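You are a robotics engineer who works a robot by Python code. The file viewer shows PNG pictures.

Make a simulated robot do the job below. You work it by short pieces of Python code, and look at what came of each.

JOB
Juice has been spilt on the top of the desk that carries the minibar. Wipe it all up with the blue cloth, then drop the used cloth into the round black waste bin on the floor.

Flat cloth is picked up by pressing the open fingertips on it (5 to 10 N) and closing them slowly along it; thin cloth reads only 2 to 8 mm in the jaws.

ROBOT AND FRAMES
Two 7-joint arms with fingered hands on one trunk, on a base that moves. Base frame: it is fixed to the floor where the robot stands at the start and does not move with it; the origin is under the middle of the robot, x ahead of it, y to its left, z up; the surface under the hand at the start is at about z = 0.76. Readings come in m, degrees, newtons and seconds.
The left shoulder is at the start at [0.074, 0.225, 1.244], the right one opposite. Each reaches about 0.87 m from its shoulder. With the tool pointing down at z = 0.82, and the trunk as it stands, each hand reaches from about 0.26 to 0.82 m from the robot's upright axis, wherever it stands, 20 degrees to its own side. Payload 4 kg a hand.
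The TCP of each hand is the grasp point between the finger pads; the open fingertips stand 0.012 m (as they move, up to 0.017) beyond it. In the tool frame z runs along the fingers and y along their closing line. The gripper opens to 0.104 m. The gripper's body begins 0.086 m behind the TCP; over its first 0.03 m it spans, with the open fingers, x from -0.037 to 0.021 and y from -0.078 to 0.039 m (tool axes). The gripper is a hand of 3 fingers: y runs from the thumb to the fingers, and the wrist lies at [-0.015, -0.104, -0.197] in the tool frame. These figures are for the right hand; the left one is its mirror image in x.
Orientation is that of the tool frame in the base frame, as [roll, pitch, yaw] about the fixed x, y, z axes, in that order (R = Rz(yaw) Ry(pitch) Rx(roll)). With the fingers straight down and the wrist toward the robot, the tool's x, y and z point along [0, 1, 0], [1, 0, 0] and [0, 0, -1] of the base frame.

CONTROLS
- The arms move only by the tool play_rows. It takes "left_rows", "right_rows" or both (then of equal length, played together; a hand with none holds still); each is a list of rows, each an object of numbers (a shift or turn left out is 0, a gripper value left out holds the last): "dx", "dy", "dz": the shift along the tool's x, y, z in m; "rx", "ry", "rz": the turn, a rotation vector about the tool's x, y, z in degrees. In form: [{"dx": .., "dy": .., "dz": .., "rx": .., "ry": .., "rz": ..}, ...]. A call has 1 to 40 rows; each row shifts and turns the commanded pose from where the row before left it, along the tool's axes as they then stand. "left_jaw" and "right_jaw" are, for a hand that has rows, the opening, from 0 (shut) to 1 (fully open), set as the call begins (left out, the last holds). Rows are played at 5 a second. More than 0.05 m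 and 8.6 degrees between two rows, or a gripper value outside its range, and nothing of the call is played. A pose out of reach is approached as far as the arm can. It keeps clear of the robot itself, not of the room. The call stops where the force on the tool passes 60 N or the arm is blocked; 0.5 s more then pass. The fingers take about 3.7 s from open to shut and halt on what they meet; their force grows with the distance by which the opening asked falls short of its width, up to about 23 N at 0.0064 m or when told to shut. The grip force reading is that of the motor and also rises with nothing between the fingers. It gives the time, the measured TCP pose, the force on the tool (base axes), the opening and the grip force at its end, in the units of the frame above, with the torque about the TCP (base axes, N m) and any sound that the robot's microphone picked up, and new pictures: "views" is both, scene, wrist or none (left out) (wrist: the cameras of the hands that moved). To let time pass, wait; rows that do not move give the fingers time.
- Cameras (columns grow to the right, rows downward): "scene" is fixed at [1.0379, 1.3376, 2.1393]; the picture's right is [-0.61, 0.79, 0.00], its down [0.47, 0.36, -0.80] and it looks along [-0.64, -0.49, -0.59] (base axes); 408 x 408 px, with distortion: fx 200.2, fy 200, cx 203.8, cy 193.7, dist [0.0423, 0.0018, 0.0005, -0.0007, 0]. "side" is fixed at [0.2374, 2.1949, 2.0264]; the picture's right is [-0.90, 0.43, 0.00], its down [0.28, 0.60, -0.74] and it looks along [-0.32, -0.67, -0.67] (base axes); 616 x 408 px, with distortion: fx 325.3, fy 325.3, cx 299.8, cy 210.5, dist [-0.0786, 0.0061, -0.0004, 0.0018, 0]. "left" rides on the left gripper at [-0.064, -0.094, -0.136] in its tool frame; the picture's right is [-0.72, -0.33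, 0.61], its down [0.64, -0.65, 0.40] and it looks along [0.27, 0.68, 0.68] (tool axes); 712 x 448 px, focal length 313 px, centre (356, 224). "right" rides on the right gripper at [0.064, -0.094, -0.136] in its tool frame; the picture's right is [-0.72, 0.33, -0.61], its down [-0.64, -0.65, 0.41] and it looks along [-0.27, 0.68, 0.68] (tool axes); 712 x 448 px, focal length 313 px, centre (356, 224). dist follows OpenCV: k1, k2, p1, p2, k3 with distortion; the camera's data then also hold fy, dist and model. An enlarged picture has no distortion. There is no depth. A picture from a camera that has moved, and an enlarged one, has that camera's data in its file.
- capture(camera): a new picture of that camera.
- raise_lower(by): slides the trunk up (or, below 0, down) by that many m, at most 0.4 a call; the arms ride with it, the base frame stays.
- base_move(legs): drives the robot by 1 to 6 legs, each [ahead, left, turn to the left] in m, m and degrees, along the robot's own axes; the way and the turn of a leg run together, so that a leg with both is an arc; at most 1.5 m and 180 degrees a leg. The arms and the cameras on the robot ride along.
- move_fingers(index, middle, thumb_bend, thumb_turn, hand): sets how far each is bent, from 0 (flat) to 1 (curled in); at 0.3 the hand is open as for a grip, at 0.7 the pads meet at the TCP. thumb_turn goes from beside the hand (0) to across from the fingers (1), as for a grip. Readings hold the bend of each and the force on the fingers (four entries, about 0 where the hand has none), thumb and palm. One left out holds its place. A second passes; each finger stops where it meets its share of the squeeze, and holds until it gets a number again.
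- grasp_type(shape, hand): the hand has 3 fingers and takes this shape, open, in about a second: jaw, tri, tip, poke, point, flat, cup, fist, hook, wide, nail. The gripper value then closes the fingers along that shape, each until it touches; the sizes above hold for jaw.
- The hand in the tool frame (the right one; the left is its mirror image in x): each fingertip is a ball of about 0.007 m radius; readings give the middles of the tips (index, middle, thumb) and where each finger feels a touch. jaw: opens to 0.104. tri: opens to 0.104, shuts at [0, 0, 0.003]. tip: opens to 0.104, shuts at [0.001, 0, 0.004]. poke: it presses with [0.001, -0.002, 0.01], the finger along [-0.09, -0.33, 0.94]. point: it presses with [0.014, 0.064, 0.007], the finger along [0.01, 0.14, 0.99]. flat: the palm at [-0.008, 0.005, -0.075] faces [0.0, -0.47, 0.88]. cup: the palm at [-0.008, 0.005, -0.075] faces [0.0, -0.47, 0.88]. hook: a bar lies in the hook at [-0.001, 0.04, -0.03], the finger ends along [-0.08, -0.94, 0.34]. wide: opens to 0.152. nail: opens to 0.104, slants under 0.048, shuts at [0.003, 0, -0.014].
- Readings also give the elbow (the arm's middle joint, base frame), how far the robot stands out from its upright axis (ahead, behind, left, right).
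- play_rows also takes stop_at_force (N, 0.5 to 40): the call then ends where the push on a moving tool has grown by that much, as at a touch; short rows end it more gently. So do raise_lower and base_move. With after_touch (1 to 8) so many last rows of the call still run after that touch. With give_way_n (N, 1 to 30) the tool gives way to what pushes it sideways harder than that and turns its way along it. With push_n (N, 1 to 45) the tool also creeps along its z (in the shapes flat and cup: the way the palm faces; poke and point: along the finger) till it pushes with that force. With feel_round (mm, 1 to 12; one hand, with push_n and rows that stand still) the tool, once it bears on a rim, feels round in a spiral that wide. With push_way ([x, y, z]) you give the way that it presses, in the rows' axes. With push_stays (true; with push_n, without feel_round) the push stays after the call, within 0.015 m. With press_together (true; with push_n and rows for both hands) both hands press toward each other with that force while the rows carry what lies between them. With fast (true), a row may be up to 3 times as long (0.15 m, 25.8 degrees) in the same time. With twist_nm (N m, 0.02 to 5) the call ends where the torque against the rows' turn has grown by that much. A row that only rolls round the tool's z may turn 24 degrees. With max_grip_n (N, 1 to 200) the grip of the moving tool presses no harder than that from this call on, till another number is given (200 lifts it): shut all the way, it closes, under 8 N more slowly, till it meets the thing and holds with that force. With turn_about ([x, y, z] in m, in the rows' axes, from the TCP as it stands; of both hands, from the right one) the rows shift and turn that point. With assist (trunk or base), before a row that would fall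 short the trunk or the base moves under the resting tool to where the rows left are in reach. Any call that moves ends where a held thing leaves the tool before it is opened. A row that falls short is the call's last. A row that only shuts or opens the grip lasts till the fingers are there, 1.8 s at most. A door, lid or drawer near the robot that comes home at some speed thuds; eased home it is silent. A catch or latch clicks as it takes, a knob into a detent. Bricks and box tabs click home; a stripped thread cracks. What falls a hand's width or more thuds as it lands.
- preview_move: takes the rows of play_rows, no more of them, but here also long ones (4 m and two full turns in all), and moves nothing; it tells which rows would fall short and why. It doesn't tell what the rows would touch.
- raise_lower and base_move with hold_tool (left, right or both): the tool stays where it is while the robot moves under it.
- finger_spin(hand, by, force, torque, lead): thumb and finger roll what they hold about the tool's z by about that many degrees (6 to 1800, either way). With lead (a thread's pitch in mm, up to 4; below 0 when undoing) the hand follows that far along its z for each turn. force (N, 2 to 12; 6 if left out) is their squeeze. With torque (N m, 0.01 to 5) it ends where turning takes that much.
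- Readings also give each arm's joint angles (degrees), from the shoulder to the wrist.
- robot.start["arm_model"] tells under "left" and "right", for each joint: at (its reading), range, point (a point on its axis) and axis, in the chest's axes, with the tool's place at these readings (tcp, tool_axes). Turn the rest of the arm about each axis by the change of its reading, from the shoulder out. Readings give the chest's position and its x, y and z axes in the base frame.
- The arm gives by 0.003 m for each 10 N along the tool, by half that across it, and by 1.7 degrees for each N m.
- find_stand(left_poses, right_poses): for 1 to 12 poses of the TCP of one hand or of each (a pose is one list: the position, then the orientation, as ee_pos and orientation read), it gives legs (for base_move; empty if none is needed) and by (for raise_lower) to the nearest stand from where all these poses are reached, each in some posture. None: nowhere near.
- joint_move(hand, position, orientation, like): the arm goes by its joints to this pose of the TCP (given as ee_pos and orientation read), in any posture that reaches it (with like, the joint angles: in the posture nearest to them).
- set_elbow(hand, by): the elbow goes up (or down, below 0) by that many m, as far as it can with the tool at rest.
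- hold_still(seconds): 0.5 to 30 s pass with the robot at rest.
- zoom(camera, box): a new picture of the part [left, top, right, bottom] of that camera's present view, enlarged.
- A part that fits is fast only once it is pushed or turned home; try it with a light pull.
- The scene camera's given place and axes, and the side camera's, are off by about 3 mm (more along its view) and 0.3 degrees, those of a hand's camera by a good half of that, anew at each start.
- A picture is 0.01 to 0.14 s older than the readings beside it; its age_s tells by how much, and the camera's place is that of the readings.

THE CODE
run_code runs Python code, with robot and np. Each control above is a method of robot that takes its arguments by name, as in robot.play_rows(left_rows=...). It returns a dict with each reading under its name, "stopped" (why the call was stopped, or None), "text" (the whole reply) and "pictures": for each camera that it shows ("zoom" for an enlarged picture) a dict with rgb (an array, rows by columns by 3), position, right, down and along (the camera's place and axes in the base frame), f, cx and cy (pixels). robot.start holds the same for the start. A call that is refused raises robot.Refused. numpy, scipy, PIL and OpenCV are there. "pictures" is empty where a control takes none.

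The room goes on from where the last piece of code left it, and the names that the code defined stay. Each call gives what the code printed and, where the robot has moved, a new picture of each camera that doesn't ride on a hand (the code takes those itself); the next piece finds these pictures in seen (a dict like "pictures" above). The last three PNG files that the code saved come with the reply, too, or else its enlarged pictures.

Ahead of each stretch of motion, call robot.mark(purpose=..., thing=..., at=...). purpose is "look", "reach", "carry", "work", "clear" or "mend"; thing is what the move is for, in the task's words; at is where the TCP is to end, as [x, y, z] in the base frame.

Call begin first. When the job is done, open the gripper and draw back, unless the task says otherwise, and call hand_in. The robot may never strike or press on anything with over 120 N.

Request:
begin()

```text
The code runs in /workdir/runs/start0.
clock: 0.0
left_ee_pos: [0.4326, 0.0869, 1.0023]
left_orientation: [180.0, 0.0, 89.9]
left_ft_force: [0.1, -0.2, 0.3]
left_wrist_torque: [0.0, -0.04, 0.02]
left_width: 0.1037
left_grasp_force: 0.1
left_shape: jaw
left_bend: [0.3, 0.3, 0.3, 0.97]
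left_finger forces: [0.0, 0.1, 0.1, 0.1, 0.0, 0.1]
left_fingertips: [[-0.007, 0.0575, 0.0022], [0.0105, 0.0595, 0.0042], [0.0005, -0.0587, 0.0021]]
left_joint angles: [11.5, -5.7, -21.4, 138.4, -17.4, -115.1, 12.7]
left_elbow: [0.1582, 0.1764, 0.9366]
right_ee_pos: [0.4831, -0.3945, 0.9862]
right_orientation: [-180.0, 0.0, 90.0]
right_ft_force: [0.5, -0.4, -0.3]
right_wrist_torque: [0.02, -0.01, 0.01]
right_width: 0.1037
right_grasp_force: 0.0
right_shape: jaw
right_bend: [0.3, 0.3, 0.3, 0.97]
right_finger forces: [0.1, 0.0, 0.1, 0.1, 0.0, 0.1]
right_fingertips: [[0.0057, 0.0578, 0.0027], [-0.0112, 0.059, 0.004], [0.0007, -0.0595, 0.0028]]
right_joint angles: [-5.0, 74.3, 3.0, 121.7, 57.1, -64.1, 31.6]
right_elbow: [0.0844, -0.5346, 1.1581]
trunk travel left (down, up): [-0.658, 0.282]
robot x, y, heading: [0.0006, -0.0035, 0.2]
stands out: [0.559, 0.307, 0.286, 0.611]
chest position: [0.0011, -0.002, 1.2431]
chest axes: [[1.0, 0.0, -0.0016], [0.0, 1.0, 0.0018], [0.0016, -0.0018, 1.0]]
at 0 s; pictures: scene, side
```

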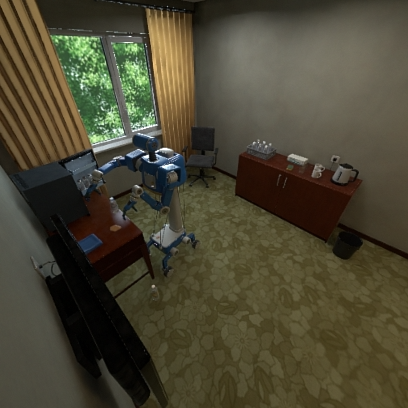

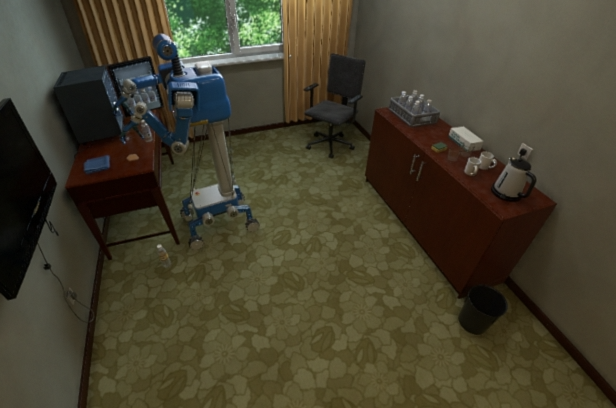

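```python
from PIL import Image
print(robot.start.keys())
def save(p,name,s=1):
    im=Image.fromarray(p['rgb'])
    if s!=1: im=im.resize((int(im.width*s),int(im.height*s)),Image.LANCZOS)
    im.save(name)
z1=robot.zoom(camera='scene',box=[60,180,160,280])['pictures']['zoom']
z2=robot.zoom(camera='side',box=[60,110,180,210])['pictures']['zoom']
l=robot.capture(camera='left')['pictures']['left']
save(z1,'z1.png');save(z2,'z2.png');save(l,'l.png')
for p in (z1,z2,l): print({k:(v if k!='rgb' else v.shape) for k,v in p.items()})
```

```text
dict_keys(['stopped', 'text', 'clock', 'left_ee_pos', 'left_orientation', 'left_ft_force', 'left_wrist_torque', 'left_width', 'left_grasp_force', 'left_shape', 'left_bend', 'left_finger forces', 'left_fingertips', 'left_joint angles', 'left_elbow', 'right_ee_pos', 'right_orientation', 'right_ft_force', 'right_wrist_torque', 'right_width', 'right_grasp_force', 'right_shape', 'right_bend', 'right_finger forces', 'right_fingertips', 'right_joint angles', 'right_elbow', 'trunk travel left (down, up)', 'robot x, y, heading', 'stands out', 'chest position', 'chest axes', 'pictures', 'arm_model'])
{'position': array([1.0379, 1.3376, 2.1393]), 'right': array([-0.6144,  0.789 ,  0.    ]), 'down': array([ 0.4683,  0.3647, -0.8048]), 'along': array([-0.635 , -0.4945, -0.5935]), 'f': 823.9, 'cx': 582.2, 'cy': 56.3, 'age_s': 0.094, 'rgb': (408, 408, 3)}
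{'position': array([0.2374, 2.1949, 2.0264]), 'right': array([-0.9044,  0.4268,  0.    ]), 'down': array([ 0.2847,  0.6034, -0.7449]), 'along': array([-0.3179, -0.6737, -0.6672]), 'f': 1262.2, 'cx': 1036.8, 'cy': 412.4, 'age_s': 0.045, 'rgb': (411, 616, 3)}
{'position': array([0.3376, 0.0209, 1.1375]), 'right': array([-0.3274, -0.7187, -0.6135]), 'down': array([-0.6529,  0.6413, -0.403 ]), 'along': array([ 0.6831,  0.2685, -0.6792]), 'f': 313.3, 'cx': 356.0, 'cy': 224.0, 'age_s': 0.031, 'rgb': (448, 712, 3)}
at 0 s; pictures: z1.png, z2.png, l.png
```

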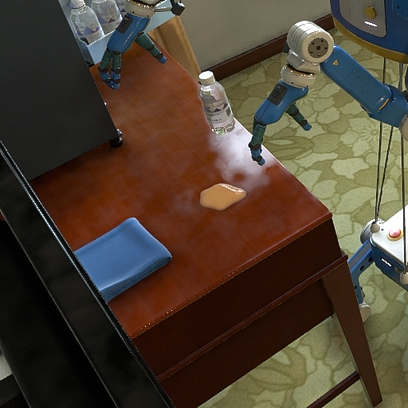

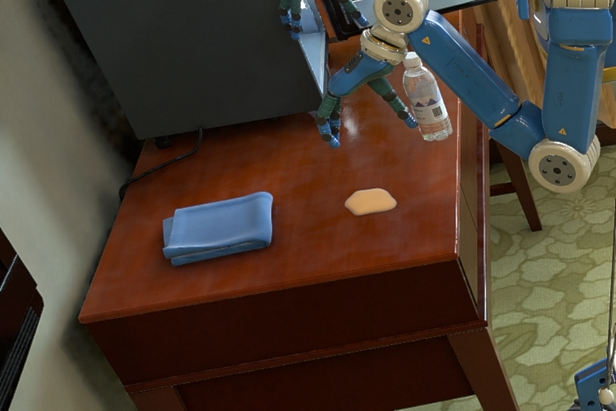

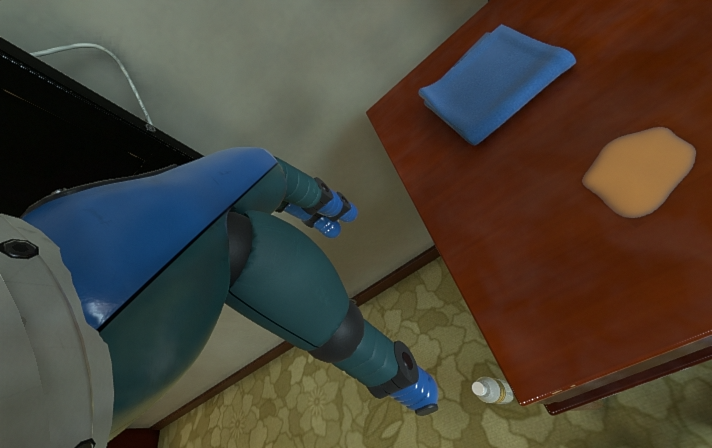

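```python
import cv2
def ray(p,u,v):
    if 'dist' in p and p.get('dist') is not None:
        K=np.array([[p['f'],0,p['cx']],[0,p.get('fy',p['f']),p['cy']],[0,0,1.]])
        x,y=cv2.undistortPoints(np.array([[[u,v]]],float),K,np.array(p['dist'],float))[0,0]
    else:
        x=(u-p['cx'])/p['f'];y=(v-p['cy'])/p['f']
    d=np.array(p['along'])+x*np.array(p['right'])+y*np.array(p['down'])
    return np.array(p['position']),d/np.linalg.norm(d)
def onz(p,u,v,z):
    o,d=ray(p,u,v);return o+d*(z-o[2])/d[2]
def tri(*obs):
    A=np.zeros((3,3));b=np.zeros(3)
    rs=[ray(*o) for o in obs]
    for o,d in rs:
        M=np.eye(3)-np.outer(d,d);A+=M;b+=M@o
    x=np.linalg.solve(A,b)
    return x,[float(np.linalg.norm(np.cross(x-o,d))) for o,d in rs]
def proj(p,X):
    d=np.array(X)-p['position'];z=d@p['along']
    return np.array([p['cx']+p['f']*(d@p['right'])/z,p['cy']+p['f']*(d@p['down'])/z])
np.set_printoptions(precision=4,suppress=True)
print('spill',tri((z1,222,196),(z2,371,201),(l,640,172)))
print('corner near',tri((z1,331,213),(z2,457,259),(l,521,404)))
print('corner far',tri((z2,79,319),(l,366,112)))
print('cloth A',tri((z1,134,218),(z2,271,194),(l,576,60)))
print('cloth B',tri((z1,172,258),(z2,271,243),(l,475,143)))
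r=robot.capture(camera='right')['pictures']['right']
lz=robot.zoom(camera='left',box=[400,0,712,230])['pictures']['zoom']
z3=robot.zoom(camera='side',box=[75,140,145,185])['pictures']['zoom']
save(r,'r.png');save(lz,'lz.png');save(z3,'z3.png')
```

```text
spill (array([ 0.4964, -0.1347,  0.7612]), [0.003103207027346438, 0.0014945417988238823, 0.0018655590900152558])
corner near (array([0.3764, 0.1028, 0.751 ]), [0.004926569532878981, 0.0033543713874511294, 0.0037579233570233838])
corner far (array([0.9583, 0.0322, 0.7569]), [0.0005513163684154688, 0.0005513163684159002])
cloth A (array([ 0.6583, -0.2095,  0.7764]), [0.0011531590426622899, 0.0017691943234579267, 0.0010504552168314838])
cloth B (array([ 0.666 , -0.0536,  0.7675]), [0.004632402367288463, 0.0013730416610033872, 0.004568555618251219])
at 0 s; pictures: r.png, lz.png, z3.png
```

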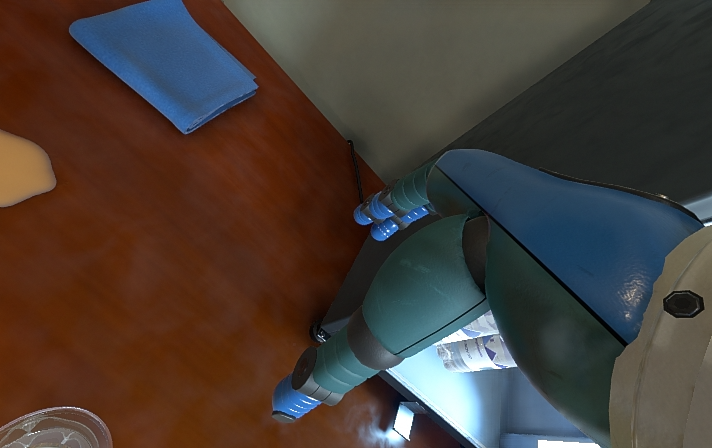

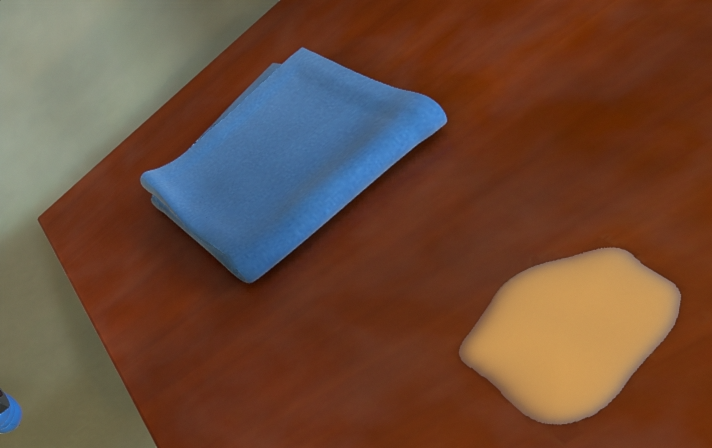

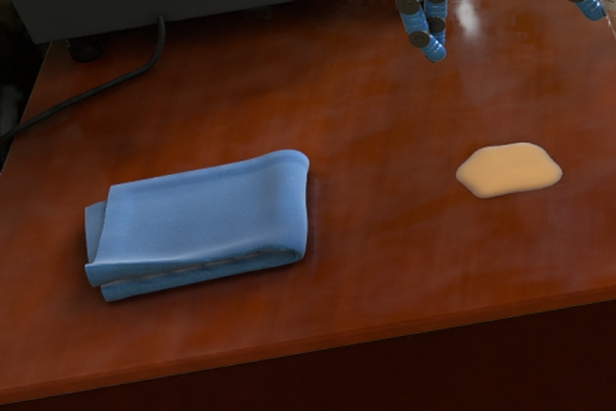

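```python
def ortho(p,z,x0=0.3,x1=1.0,y0=-0.55,y1=0.15,res=0.001,grid=True):
    xs=np.arange(x1,x0,-res);ys=np.arange(y1,y0,-res)
    X,Y=np.meshgrid(xs,ys,indexing='ij')
    P=np.stack([X,Y,np.full_like(X,z)],-1)-p['position']
    d=P@p['along']
    u=p['cx']+p['f']*(P@p['right'])/d;v=p['cy']+p['f']*(P@p['down'])/d
    u[d<=0]=-1
    im=cv2.remap(p['rgb'],u.astype('f4'),v.astype('f4'),cv2.INTER_LINEAR)
    if grid:
        im=im.copy()
        for x in np.arange(np.ceil(x0*10)/10,x1,0.1):
            r_=int((x1-x)/res);cv2.line(im,(0,r_),(im.shape[1],r_),(255,255,255),1);cv2.putText(im,'%.1f'%x,(2,r_-2),0,0.4,(255,255,0))
        for y in np.arange(np.ceil(y0*10)/10,y1,0.1):
            c=int((y1-y)/res);cv2.line(im,(c,0),(c,im.shape[0]),(255,255,255),1);cv2.putText(im,'%.1f'%y,(c+2,12),0,0.4,(255,255,0))
    return im
Image.fromarray(ortho(l,0.76)).save('o1.png')
Image.fromarray(ortho(r,0.76)).save('o2.png')
Image.fromarray(ortho(z2,0.76)).save('o3.png')
print('cloth near right',tri((lz,443,115),(r,72,28),(z3,305,158)))
print('cloth',tri((lz,443,115),(r,186,132),(z3,305,158)))
print('cloth far right top',tri((lz,303,48),(r,257,87),(z3,110,186)))
print('cloth near left',tri((lz,250,282),(r,70,28),(z3,303,255)))
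print('cloth far left',tri((lz,141,180),(z3,85,266)))
print('bottle cap',tri((z1,206,76),(z2,411,58)))
print('bottle base',onz(z1,223,128,0.76),onz(z2,437,133,0.76))
```

```text
cloth near right (array([ 0.6187, -0.133 ,  0.8375]), [0.0383508359539032, 0.024513039921368534, 0.03259608623169265])
cloth (array([ 0.6605, -0.2099,  0.7751]), [0.0009842542846027044, 0.0005163034622192616, 0.0005907034054788604])
cloth far right top (array([ 0.8114, -0.2153,  0.7833]), [0.001334386588452627, 0.0015803069206057963, 0.0017787145544090118])
cloth near left (array([ 0.6673, -0.0529,  0.7708]), [0.002074476696378813, 0.0033828667105527755, 0.002134806804924908])
cloth far left (array([ 0.8199, -0.0579,  0.7974]), [0.0019853306083503297, 0.00198533060835003])
bottle cap (array([ 0.3588, -0.3362,  0.9271]), [6.730896953621647e-05, 6.730896953625712e-05])
bottle base [ 0.3594 -0.3394  0.76  ] [ 0.3606 -0.3517  0.76  ]
at 0 s; pictures: o1.png, o2.png, o3.png
```

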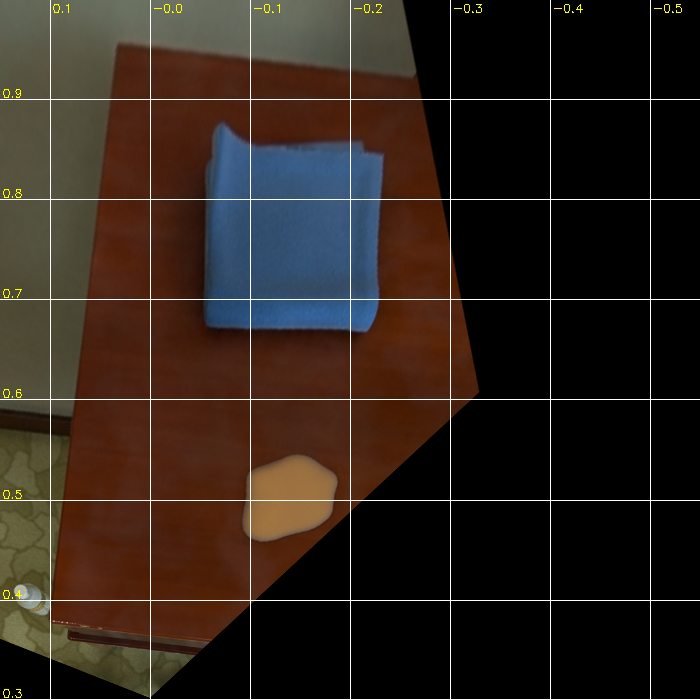

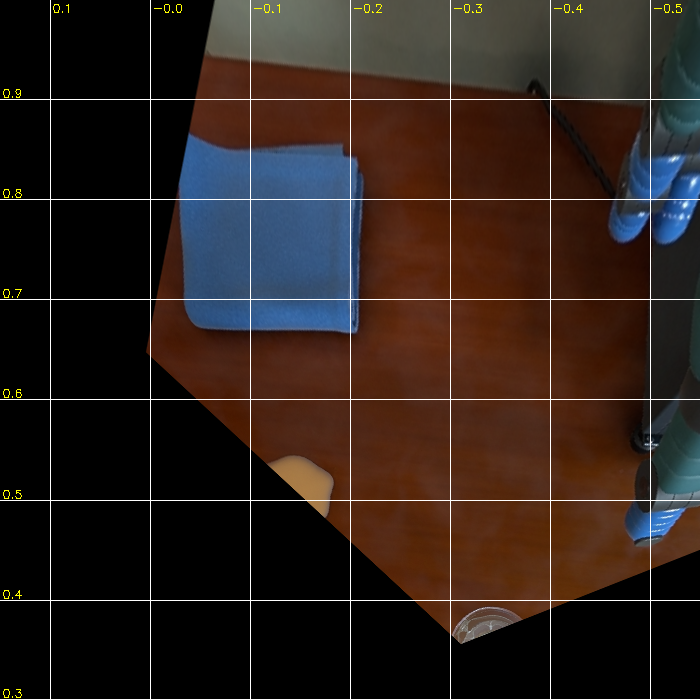

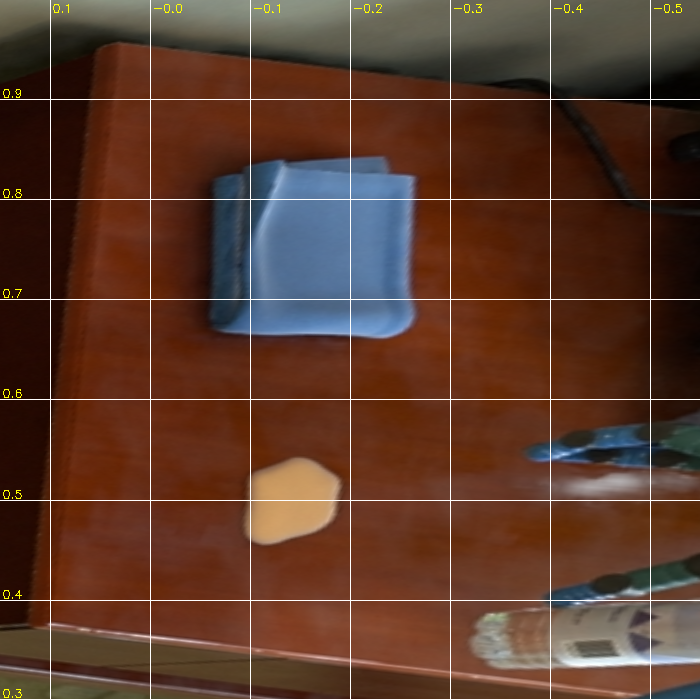

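```python
za=robot.zoom(camera='scene',box=[65,165,135,235])['pictures']['zoom']
zb=robot.zoom(camera='scene',box=[312,210,382,280])['pictures']['zoom']
zc=robot.zoom(camera='side',box=[425,270,545,350])['pictures']['zoom']
save(za,'za.png',2);save(zb,'zb.png',1.5);save(zc,'zc.png')
```

```text
at 0 s; pictures: za.png, zb.png, zc.png
```

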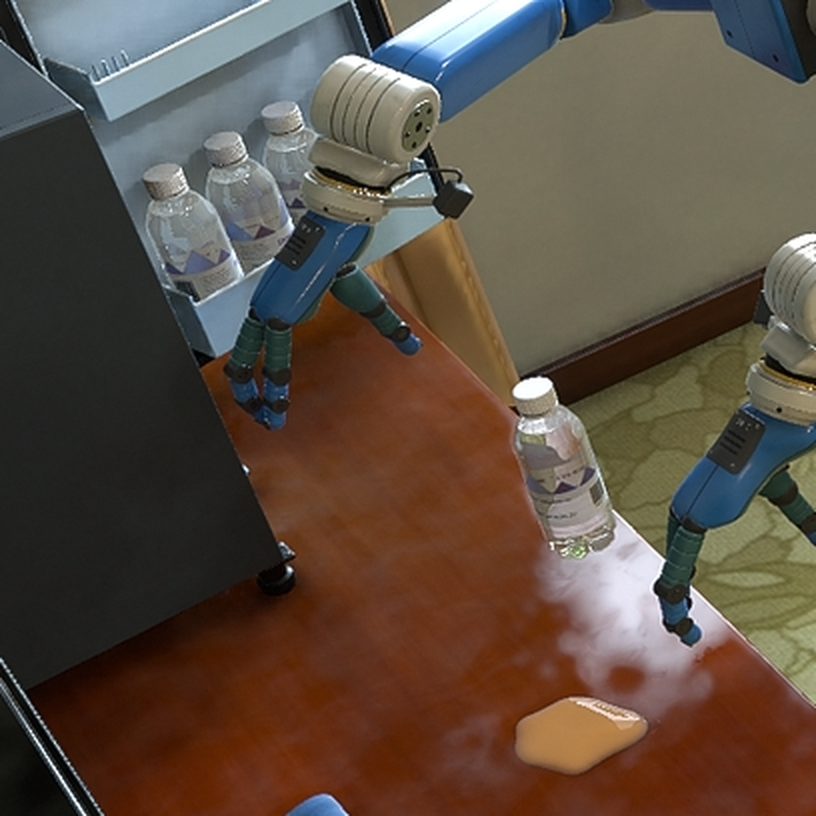

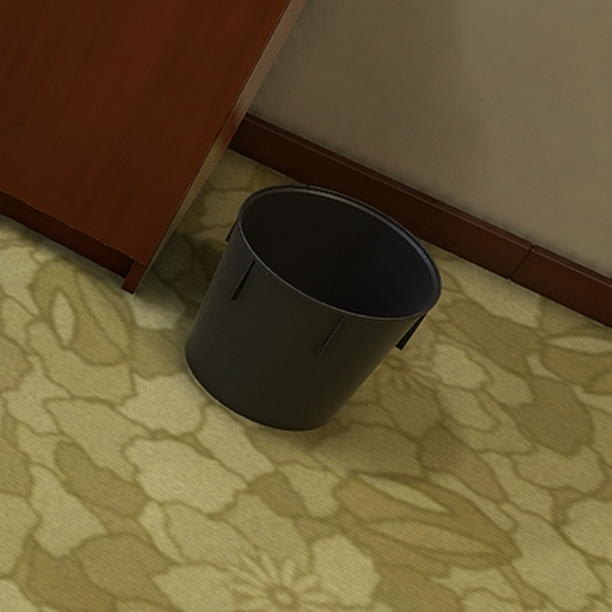

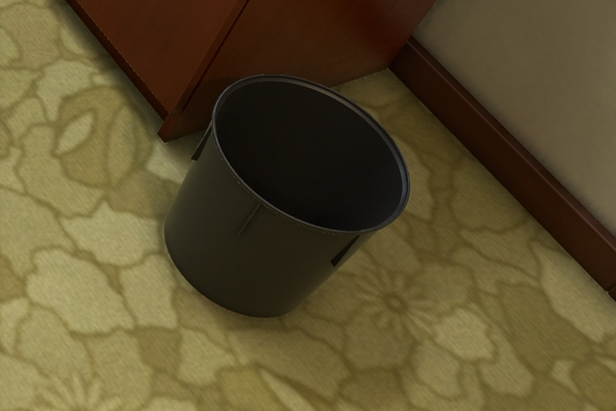

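```python
zd=robot.zoom(camera='side',box=[90,50,220,170])['pictures']['zoom']
ze=robot.zoom(camera='side',box=[90,160,290,290])['pictures']['zoom']
zf=robot.zoom(camera='scene',box=[110,200,220,310])['pictures']['zoom']
save(zd,'zd.png',1.5);save(ze,'ze.png',1.5);save(zf,'zf.png',2)
print(robot.start['arm_model'])
```

```text
{'left': {'at': [11.48, -5.66, -21.37, 138.42, -17.35, -115.1, 12.73], 'range': [[-66.0, 170.0], [-23.0, 147.0], [-147.0, 147.0], [2.0, 144.0], [-164.0, 164.0], [-115.0, 115.0], [-172.0, 172.0]], 'point': [[0.068, 0.1572, 0.0007], [0.0721, 0.2271, 0.001], [0.0899, 0.2169, -0.0928], [0.1578, 0.1807, -0.3053], [0.2273, 0.1491, -0.2307], [0.3249, 0.1062, -0.041], [0.3581, 0.1061, -0.0849]], 'axis': [[0.0005, -0.9559, -0.2938], [0.9797, -0.0585, 0.1918], [-0.1849, 0.1058, 0.977], [-0.4291, -0.9031, 0.0165], [-0.4485, 0.1972, -0.8718], [-0.1758, -0.9758, -0.1302], [-0.6034, 0.0023, 0.7974]], 'slides': [False, False, False, False, False, False, False], 'tcp': [0.4297, 0.0905, -0.238], 'tool_axes': [[0.0001, 1.0, -0.0028], [1.0, -0.0001, 0.002], [0.002, -0.0028, -1.0]]}, 'right': {'at': [-5.05, 74.34, 2.97, 121.73, 57.11, -64.08, 31.59], 'range': [[-66.0, 170.0], [-23.0, 147.0], [-147.0, 147.0], [2.0, 144.0], [-164.0, 164.0], [-115.0, 115.0], [-172.0, 172.0]], 'point': [[0.068, -0.1528, 0.0012], [0.0662, -0.2228, 0.0014], [0.0617, -0.3152, -0.0241], [0.081, -0.5321, -0.0847], [0.1851, -0.5089, -0.0805], [0.3753, -0.4061, -0.0561], [0.4085, -0.4062, -0.1]], 'axis': [[-0.0005, -0.9548, 0.2972], [-0.9963, 0.0262, 0.0824], [-0.0473, -0.9627, -0.2663], [0.0207, -0.2674, 0.9634], [0.8743, 0.4722, 0.1123], [0.4184, -0.8505, 0.3186], [0.6034, -0.0018, -0.7974]], 'slides': [False, False, False, False, False, False, False], 'tcp': [0.4802, -0.3915, -0.2532], 'tool_axes':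 [[-0.0008, 1.0, -0.0029], [1.0, 0.0008, 0.002], [0.002, -0.0029, -1.0]]}}
at 0 s; pictures: zd.png, ze.png, zf.png
```

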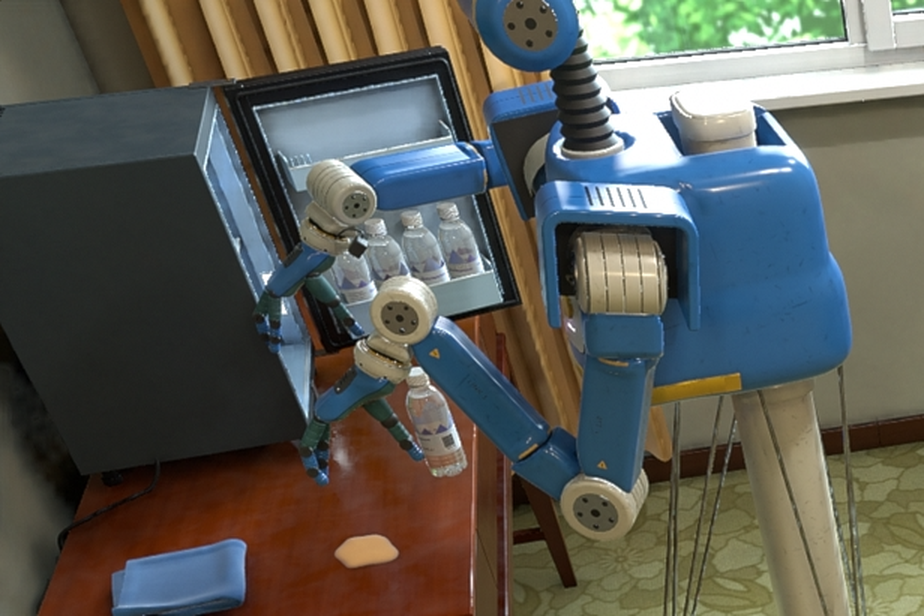

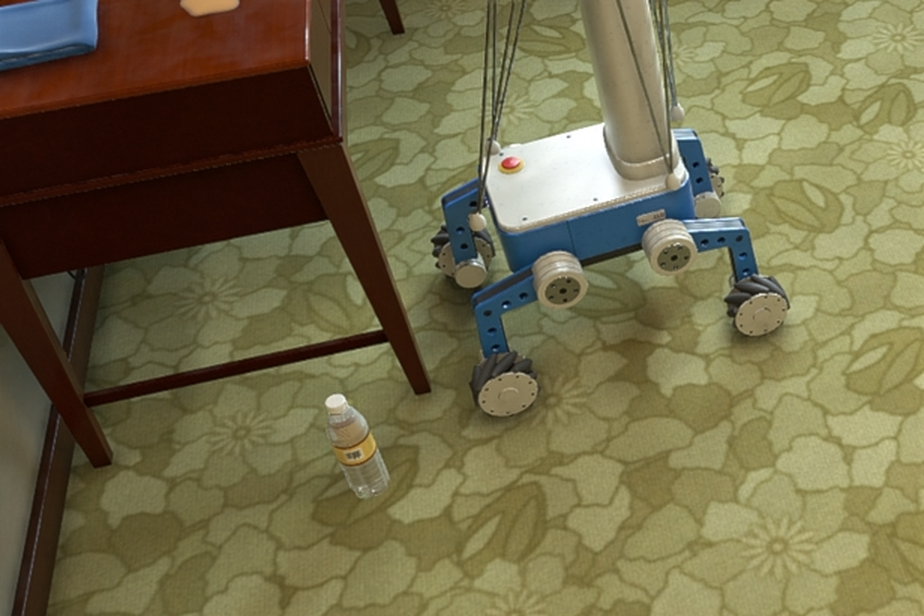

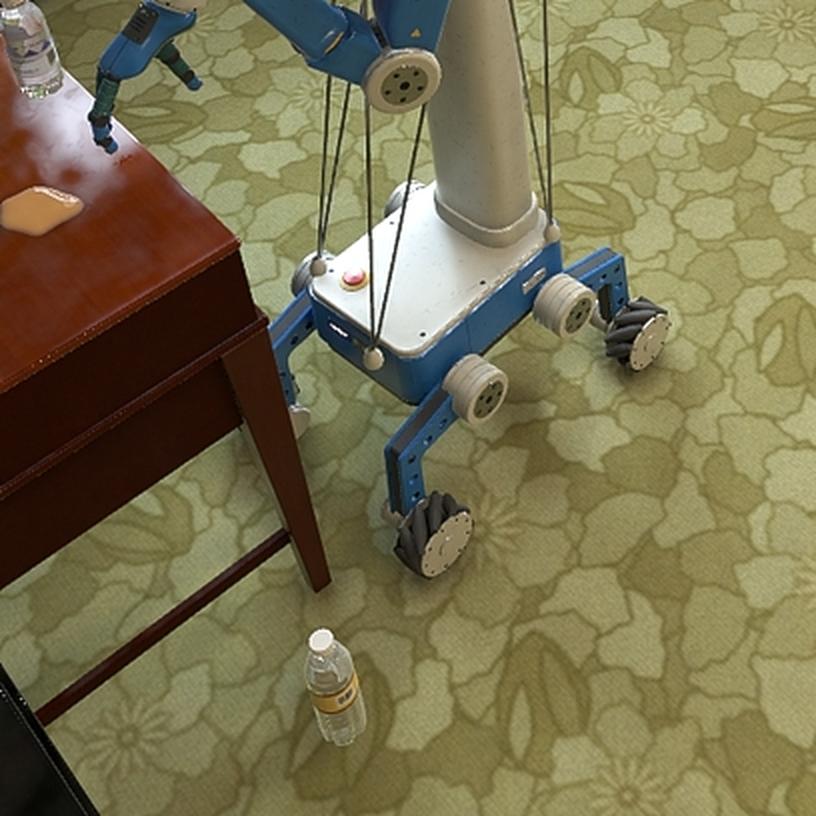

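```python
from scipy.optimize import least_squares
from scipy.spatial.transform import Rotation as Rot
pb=np.array([(238,220),(255,193),(290,185),(350,199),(410,234),(441,285),(423,313),(380,320),(345,313),(290,287),(255,258)])/1.5
pc=np.array([(212,120),(228,86),(265,74),(330,89),(385,130),(410,185),(398,215),(358,233),(310,226),(262,202),(225,160)])
def res(q):
    out=[]
    for p,pts in((zb,pb),(zc,pc)):
        for u,v in pts:
            out.append(np.linalg.norm(onz(p,u,v,q[2])[:2]-q[:2])-q[3])
    return out
s=least_squares(res,[-1.3,1.3,0.28,0.13]);print(s.x,np.abs(s.fun).max());BIN=s.x
print('cab corner floor',onz(zc,163,141,0),onz(zb,133/1.5,293/1.5,0),'back',onz(zc,390,68,0),'wall',onz(zc,610,297,0))
S=robot.start['pictures']['side']
print('cab top',tri((S,504,223),(robot.start['pictures']['scene'],350,195)))
print('floor bottle',onz(ze,370/1.5,487/1.5,0))
print('chair',onz(S,330,145,0))
def Rm(o): return Rot.from_euler('xyz',o,degrees=True).as_matrix()
def eul(R): return Rot.from_matrix(R).as_euler('xyz',degrees=True)
def rows_from(p0,R0,poses):
    rows=[];p=np.array(p0,float);R=R0
    for q,Q in poses:
        d=R.T@(np.array(q)-p);rv=Rot.from_matrix(R.T@Q).as_rotvec(degrees=True)
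        rows.append(dict(zip(('dx','dy','dz','rx','ry','rz'),map(float,(*d,*rv)))));p=np.array(q,float);R=Q
    return rows
st=robot.start
for hand in('left','right'):
  for yaw in (90,60,120):
    rows=rows_from(st[hand+'_ee_pos'],Rm(st[hand+'_orientation']),[([0.74,-0.13,0.85],Rm([180,0,yaw])),([0.74,-0.13,0.775],Rm([180,0,yaw])),([0.44,-0.13,0.775],Rm([180,0,yaw]))])
    print(hand,yaw,robot.preview_move(**{hand+'_rows':rows})['text'])
```

```text
[-1.3065  1.7001  0.2792  0.1194] 0.003924218115778991
cab corner floor [-1.3603  1.5154  0.    ] [-1.3719  1.5204  0.    ] back [-1.7937  1.5711  0.    ] wall [-1.7409  1.9749  0.    ]
cab top (array([-1.3951,  1.5073,  0.7659]), [0.014004615152098263, 0.014004615152098067])
floor bottle [0.5109 0.2901 0.    ]
chair [-1.5649 -0.7694  0.    ]
left 90 left hand would fall short: row 1, 2, 3 (row 1: the arm is stretched; short by 0.031 m and 0.0 degrees; another posture of the arm reaches the last pose; with assist the robot looks for a place from which the rows are in reach)
left fingertips at the last pose, as now bent (base frame): [[0.498, -0.135, 0.774], [0.499, -0.118, 0.773], [0.381, -0.129, 0.775]]
left 60 left hand would fall short: row 1, 2, 3 (row 1: the arm is stretched; short by 0.025 m and 2.0 degrees; another posture of the arm reaches the last pose; with assist the robot looks for a place from which the rows are in reach)
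left fingertips at the last pose, as now bent (base frame): [[0.487, -0.163, 0.774], [0.496, -0.149, 0.773], [0.388, -0.1, 0.775]]
left 120 left hand would fall short: row 1, 2, 3 (row 1: the arm is stretched; short by 0.058 m and 4.0 degrees; another posture of the arm reaches the last pose; with assist the robot looks for a place from which the rows are in reach)
left fingertips at the last pose, as now bent (base frame): [[0.493, -0.105, 0.774], [0.485, -0.09, 0.773], [0.389, -0.159, 0.775]]
right 90 every row is in reach
right fingertips at the last pose, as now bent (base frame): [[0.497, -0.124, 0.773], [0.498, -0.141, 0.772], [0.38, -0.13, 0.774]]
right 60 every row is in reach
right fingertips at the last pose, as now bent (base frame): [[0.492, -0.153, 0.773], [0.485, -0.169, 0.772], [0.388, -0.1, 0.774]]
right 120 every row is in reach
right fingertips at the last pose, as now bent (base frame): [[0.486, -0.095, 0.773], [0.496, -0.11, 0.772], [0.388, -0.159, 0.774]]
at 0 s; pictures: scene, side
```

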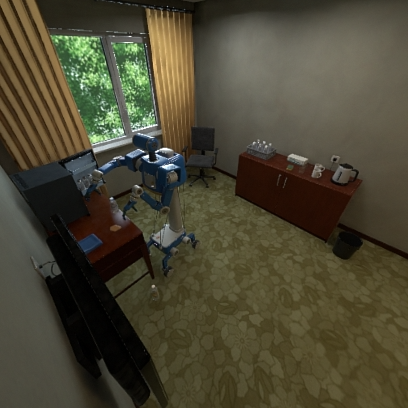

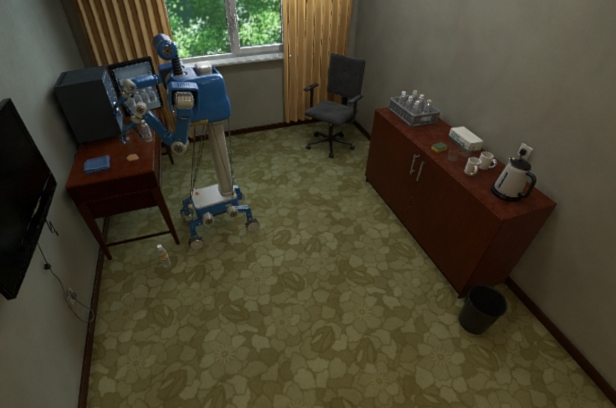

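```python
from scipy.interpolate import CubicSpline
from scipy.spatial.transform import Slerp
def bez(pts,n,ease=True):
    pts=np.array(pts,float);ts=np.linspace(0,1,400)
    from math import comb
    m=len(pts)-1
    C=sum(comb(m,i)*(ts**i*(1-ts)**(m-i))[:,None]*pts[i] for i in range(m+1))
    s=np.r_[0,np.cumsum(np.linalg.norm(np.diff(C,axis=0),axis=1))]
    u=np.arange(1,n+1)/n
    if ease: u=0.3*u+0.7*(3*u**2-2*u**3)
    return np.stack([np.interp(u*s[-1],s,C[:,k]) for k in range(3)],1),u
def path_rows(st,pts,ori,n,hand='right'):
    p0=np.array(st[hand+'_ee_pos']);R0=Rm(st[hand+'_orientation'])
    P,u=bez([p0]+list(pts),n)
    sl=Slerp([0,1],Rot.from_matrix([R0,Rm(ori)]))
    return rows_from(p0,R0,[(P[i],sl(min(u[i],1)).as_matrix()) for i in range(n)])
def show(st,hand='right'):
    print('stopped',st['stopped'],'t',st['clock'])
    for k in ('ee_pos','orientation','ft_force','wrist_torque','width','grasp_force','bend','finger forces','fingertips','joint angles','elbow'):
        print(' ',k,st.get(hand+'_'+k))
    print('  chest',st.get('chest position'),st.get('robot x, y, heading'))
    w=np.array(st['right_ee_pos'])+Rm(st['right_orientation'])@[-0.015,-0.104,-0.197];e=np.array(st['right_elbow'])
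    b=np.array([0.359,-0.337,0.93]);t=np.clip((b-e)@(w-e)/((w-e)@(w-e)),0,1);print('  forearm-bottle',np.linalg.norm(e+t*(w-e)-b))
G=[0.738,-0.132,0.815]
robot.mark(purpose='reach',thing='blue cloth',at=[0.738,-0.132,0.78])
rows=path_rows(st,[[0.62,-0.22,0.99],[0.738,-0.132,0.93],G],[180,0,90],14)
st=robot.play_rows(right_rows=rows,views='wrist');show(st)
save(st['pictures']['right'],'r.png')
save(robot.capture(camera='left')['pictures']['left'],'l.png')
save(robot.zoom(camera='side',box=[70,90,190,190])['pictures']['zoom'],'z.png')
```

```text
stopped None t 4.1
  ee_pos [0.7384, -0.1318, 0.8155]
  orientation [-180.0, -0.1, 90.1]
  ft_force [0.1, 1.3, -0.2]
  wrist_torque [-0.01, 0.01, -0.03]
  width 0.1035
  grasp_force 0.0
  bend [0.3, 0.3, 0.3, 0.97]
  finger forces [0.0, 0.0, 0.0, 0.1, 0.1, 0.0]
  fingertips [[0.0057, 0.0578, 0.0027], [-0.0112, 0.059, 0.004], [0.0007, -0.0595, 0.0028]]
  joint angles [49.2, 20.5, -40.5, 53.1, 25.3, -52.9, 36.6]
  elbow [0.3426, -0.2803, 1.0662]
  chest [0.0024, 0.0002, 1.2425] [0.0006, -0.0035, 0.2]
  forearm-bottle 0.14777447245041755
at 4 s; pictures: scene, side, r.png, l.png, z.png
```

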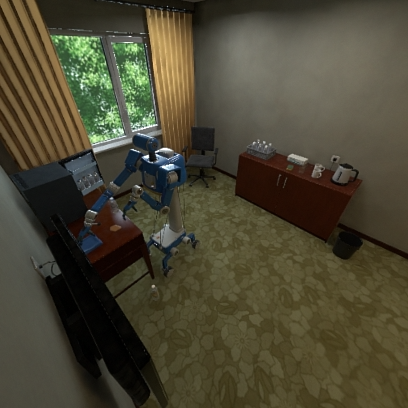

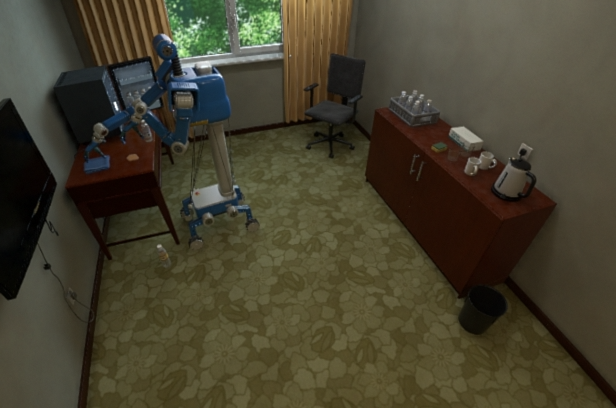

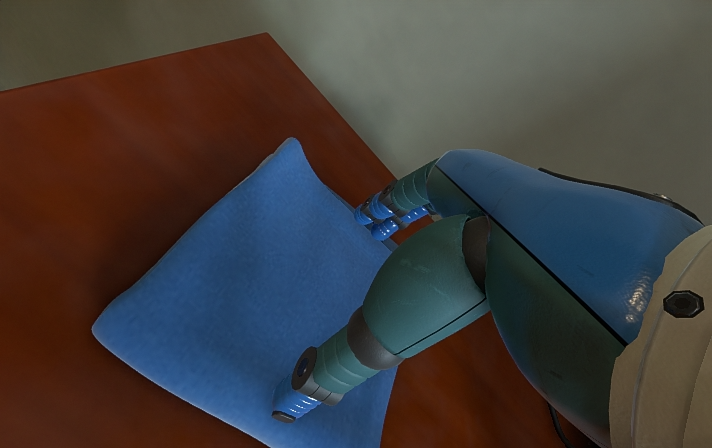

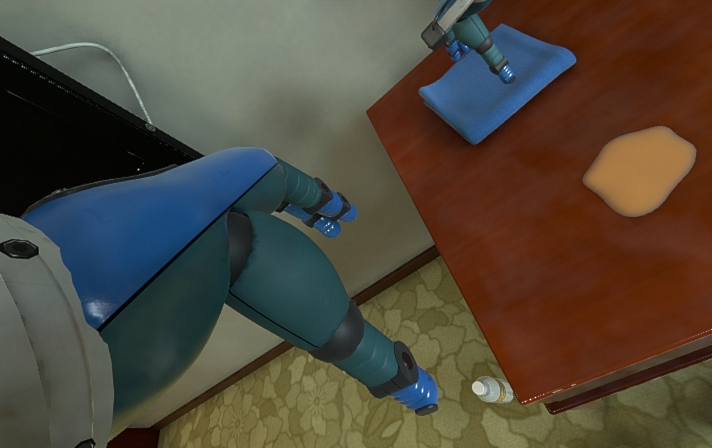

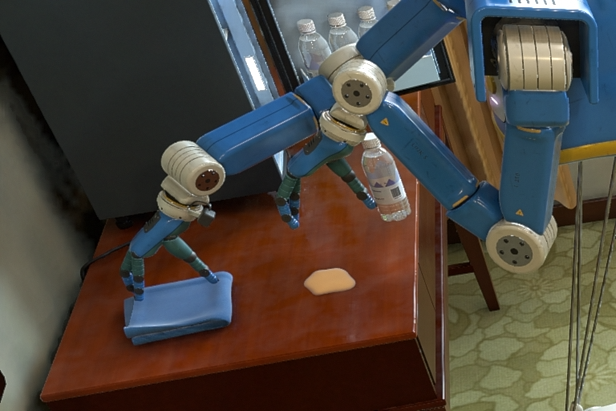

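```python
st=robot.play_rows(right_rows=[{'dz':0.012},{'dz':0.010},{'dz':0.006}]+[{}]*7,push_n=8,views='wrist');show(st);print(st['text'][:600])
save(st['pictures']['right'],'r.png')
save(robot.zoom(camera='left',box=[400,0,712,230])['pictures']['zoom'],'l.png')
save(robot.zoom(camera='side',box=[75,135,150,185])['pictures']['zoom'],'z.png')
```

```text
stopped None t 6.3
  ee_pos [0.7384, -0.1307, 0.78]
  orientation [179.4, 0.1, 90.0]
  ft_force [-0.6, -1.7, 7.8]
  wrist_torque [-0.1, -0.23, -0.09]
  width 0.1025
  grasp_force 0.1
  bend [0.3, 0.3, 0.31, 0.97]
  finger forces [0.1, 0.0, 0.1, 0.0, 0.0, 0.0]
  fingertips [[0.0057, 0.0578, 0.0027], [-0.0112, 0.059, 0.004], [0.0007, -0.0595, 0.0028]]
  joint angles [49.4, 17.0, -41.0, 44.4, 23.8, -45.9, 36.0]
  elbow [0.3411, -0.2593, 1.0635]
  chest [-0.0003, -0.0014, 1.2419] [0.0006, -0.0035, 0.2]
  forearm-bottle 0.15351023801833108
clock: 6.3
left_ee_pos: [0.4327, 0.0885, 1.0031]
left_orientation: [179.9, -0.1, 89.9]
left_ft_force: [0.1, -1.4, -0.1]
left_mean force: [0.04, -0.08, 0.09]
left_wrist_torque: [-0.02, -0.02, -0.02]
left_width: 0.1037
left_grasp_force: 0.0
left_shape: jaw
left_bend: [0.3, 0.3, 0.3, 0.97]
left_finger forces: [0.0, 0.0, 0.1, 0.1, 0.0, 0.1]
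left_fingertips: [[-0.007, 0.0575, 0.0022], [0.0105, 0.0595, 0.0042], [0.0005, -0.0587, 0.0021]]
left_joint angles: [11.5, -5.7, -21.6, 138.4, -17.5, -115.2, 12.8]
left_elbow: [0.1582, 0.1764, 0.9366]
right_ee_pos: [0.7384, -0.1307, 0.78]
right_orientation: [17
at 6 s; pictures: scene, side, r.png, l.png, z.png
```

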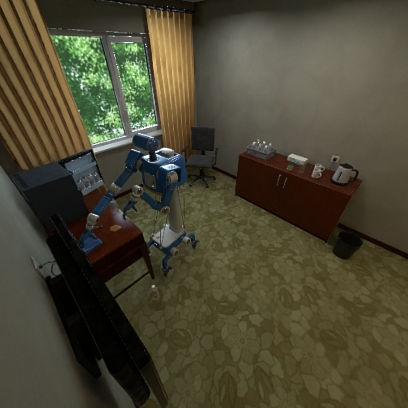

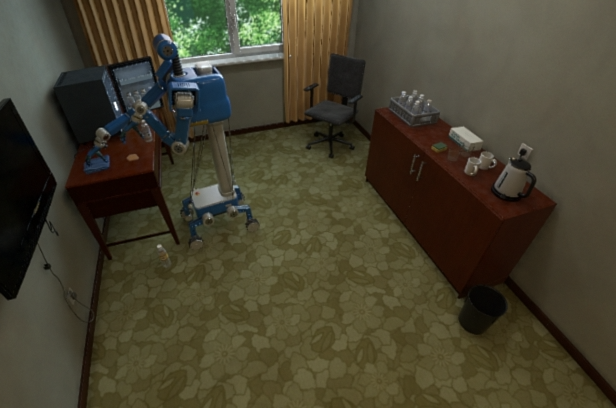

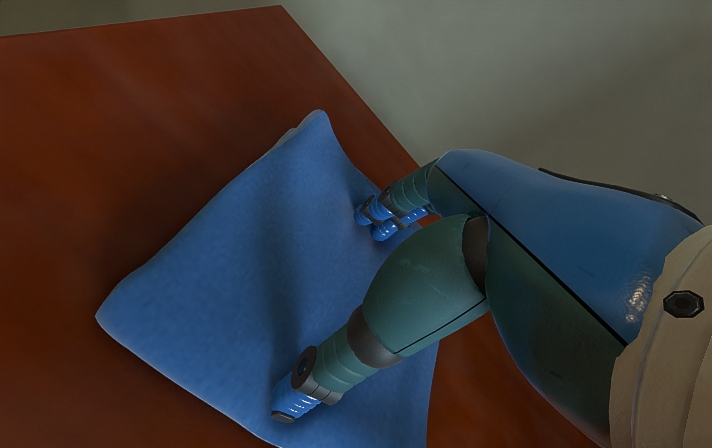

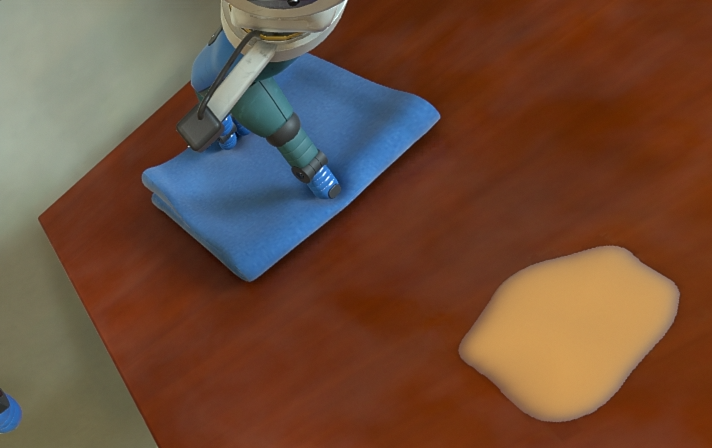

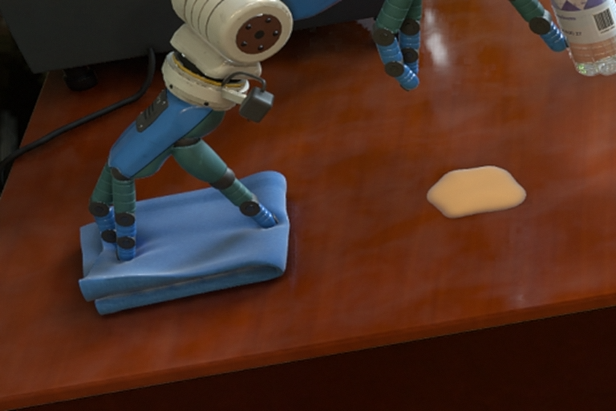

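```python
st=robot.play_rows(right_rows=[{}]*19,right_jaw=0,push_n=8,views='wrist');show(st)
save(st['pictures']['right'],'r.png')
save(robot.zoom(camera='left',box=[400,0,712,230])['pictures']['zoom'],'l.png')
save(robot.zoom(camera='side',box=[75,135,150,185])['pictures']['zoom'],'z.png')
```

```text
stopped None t 12.7
  ee_pos [0.7393, -0.1303, 0.7818]
  orientation [179.5, -0.1, 90.2]
  ft_force [1.9, -0.8, 7.9]
  wrist_torque [-0.03, -0.13, 0.01]
  width 0.0322
  grasp_force 23.1
  bend [0.52, 0.52, 0.8, 1.0]
  finger forces [0.0, 0.0, 0.1, 0.0, 0.0, 0.0]
  fingertips [[0.0063, 0.0308, 0.0047], [-0.0111, 0.0296, 0.0047], [0.0029, -0.0022, -0.0024]]
  joint angles [49.4, 17.0, -40.9, 44.4, 24.1, -45.9, 35.6]
  elbow [0.3436, -0.2591, 1.0569]
  chest [0.0024, -0.001, 1.2427] [0.0006, -0.0035, 0.2]
  forearm-bottle 0.14864597752060343
at 13 s; pictures: scene, side, r.png, l.png, z.png
```

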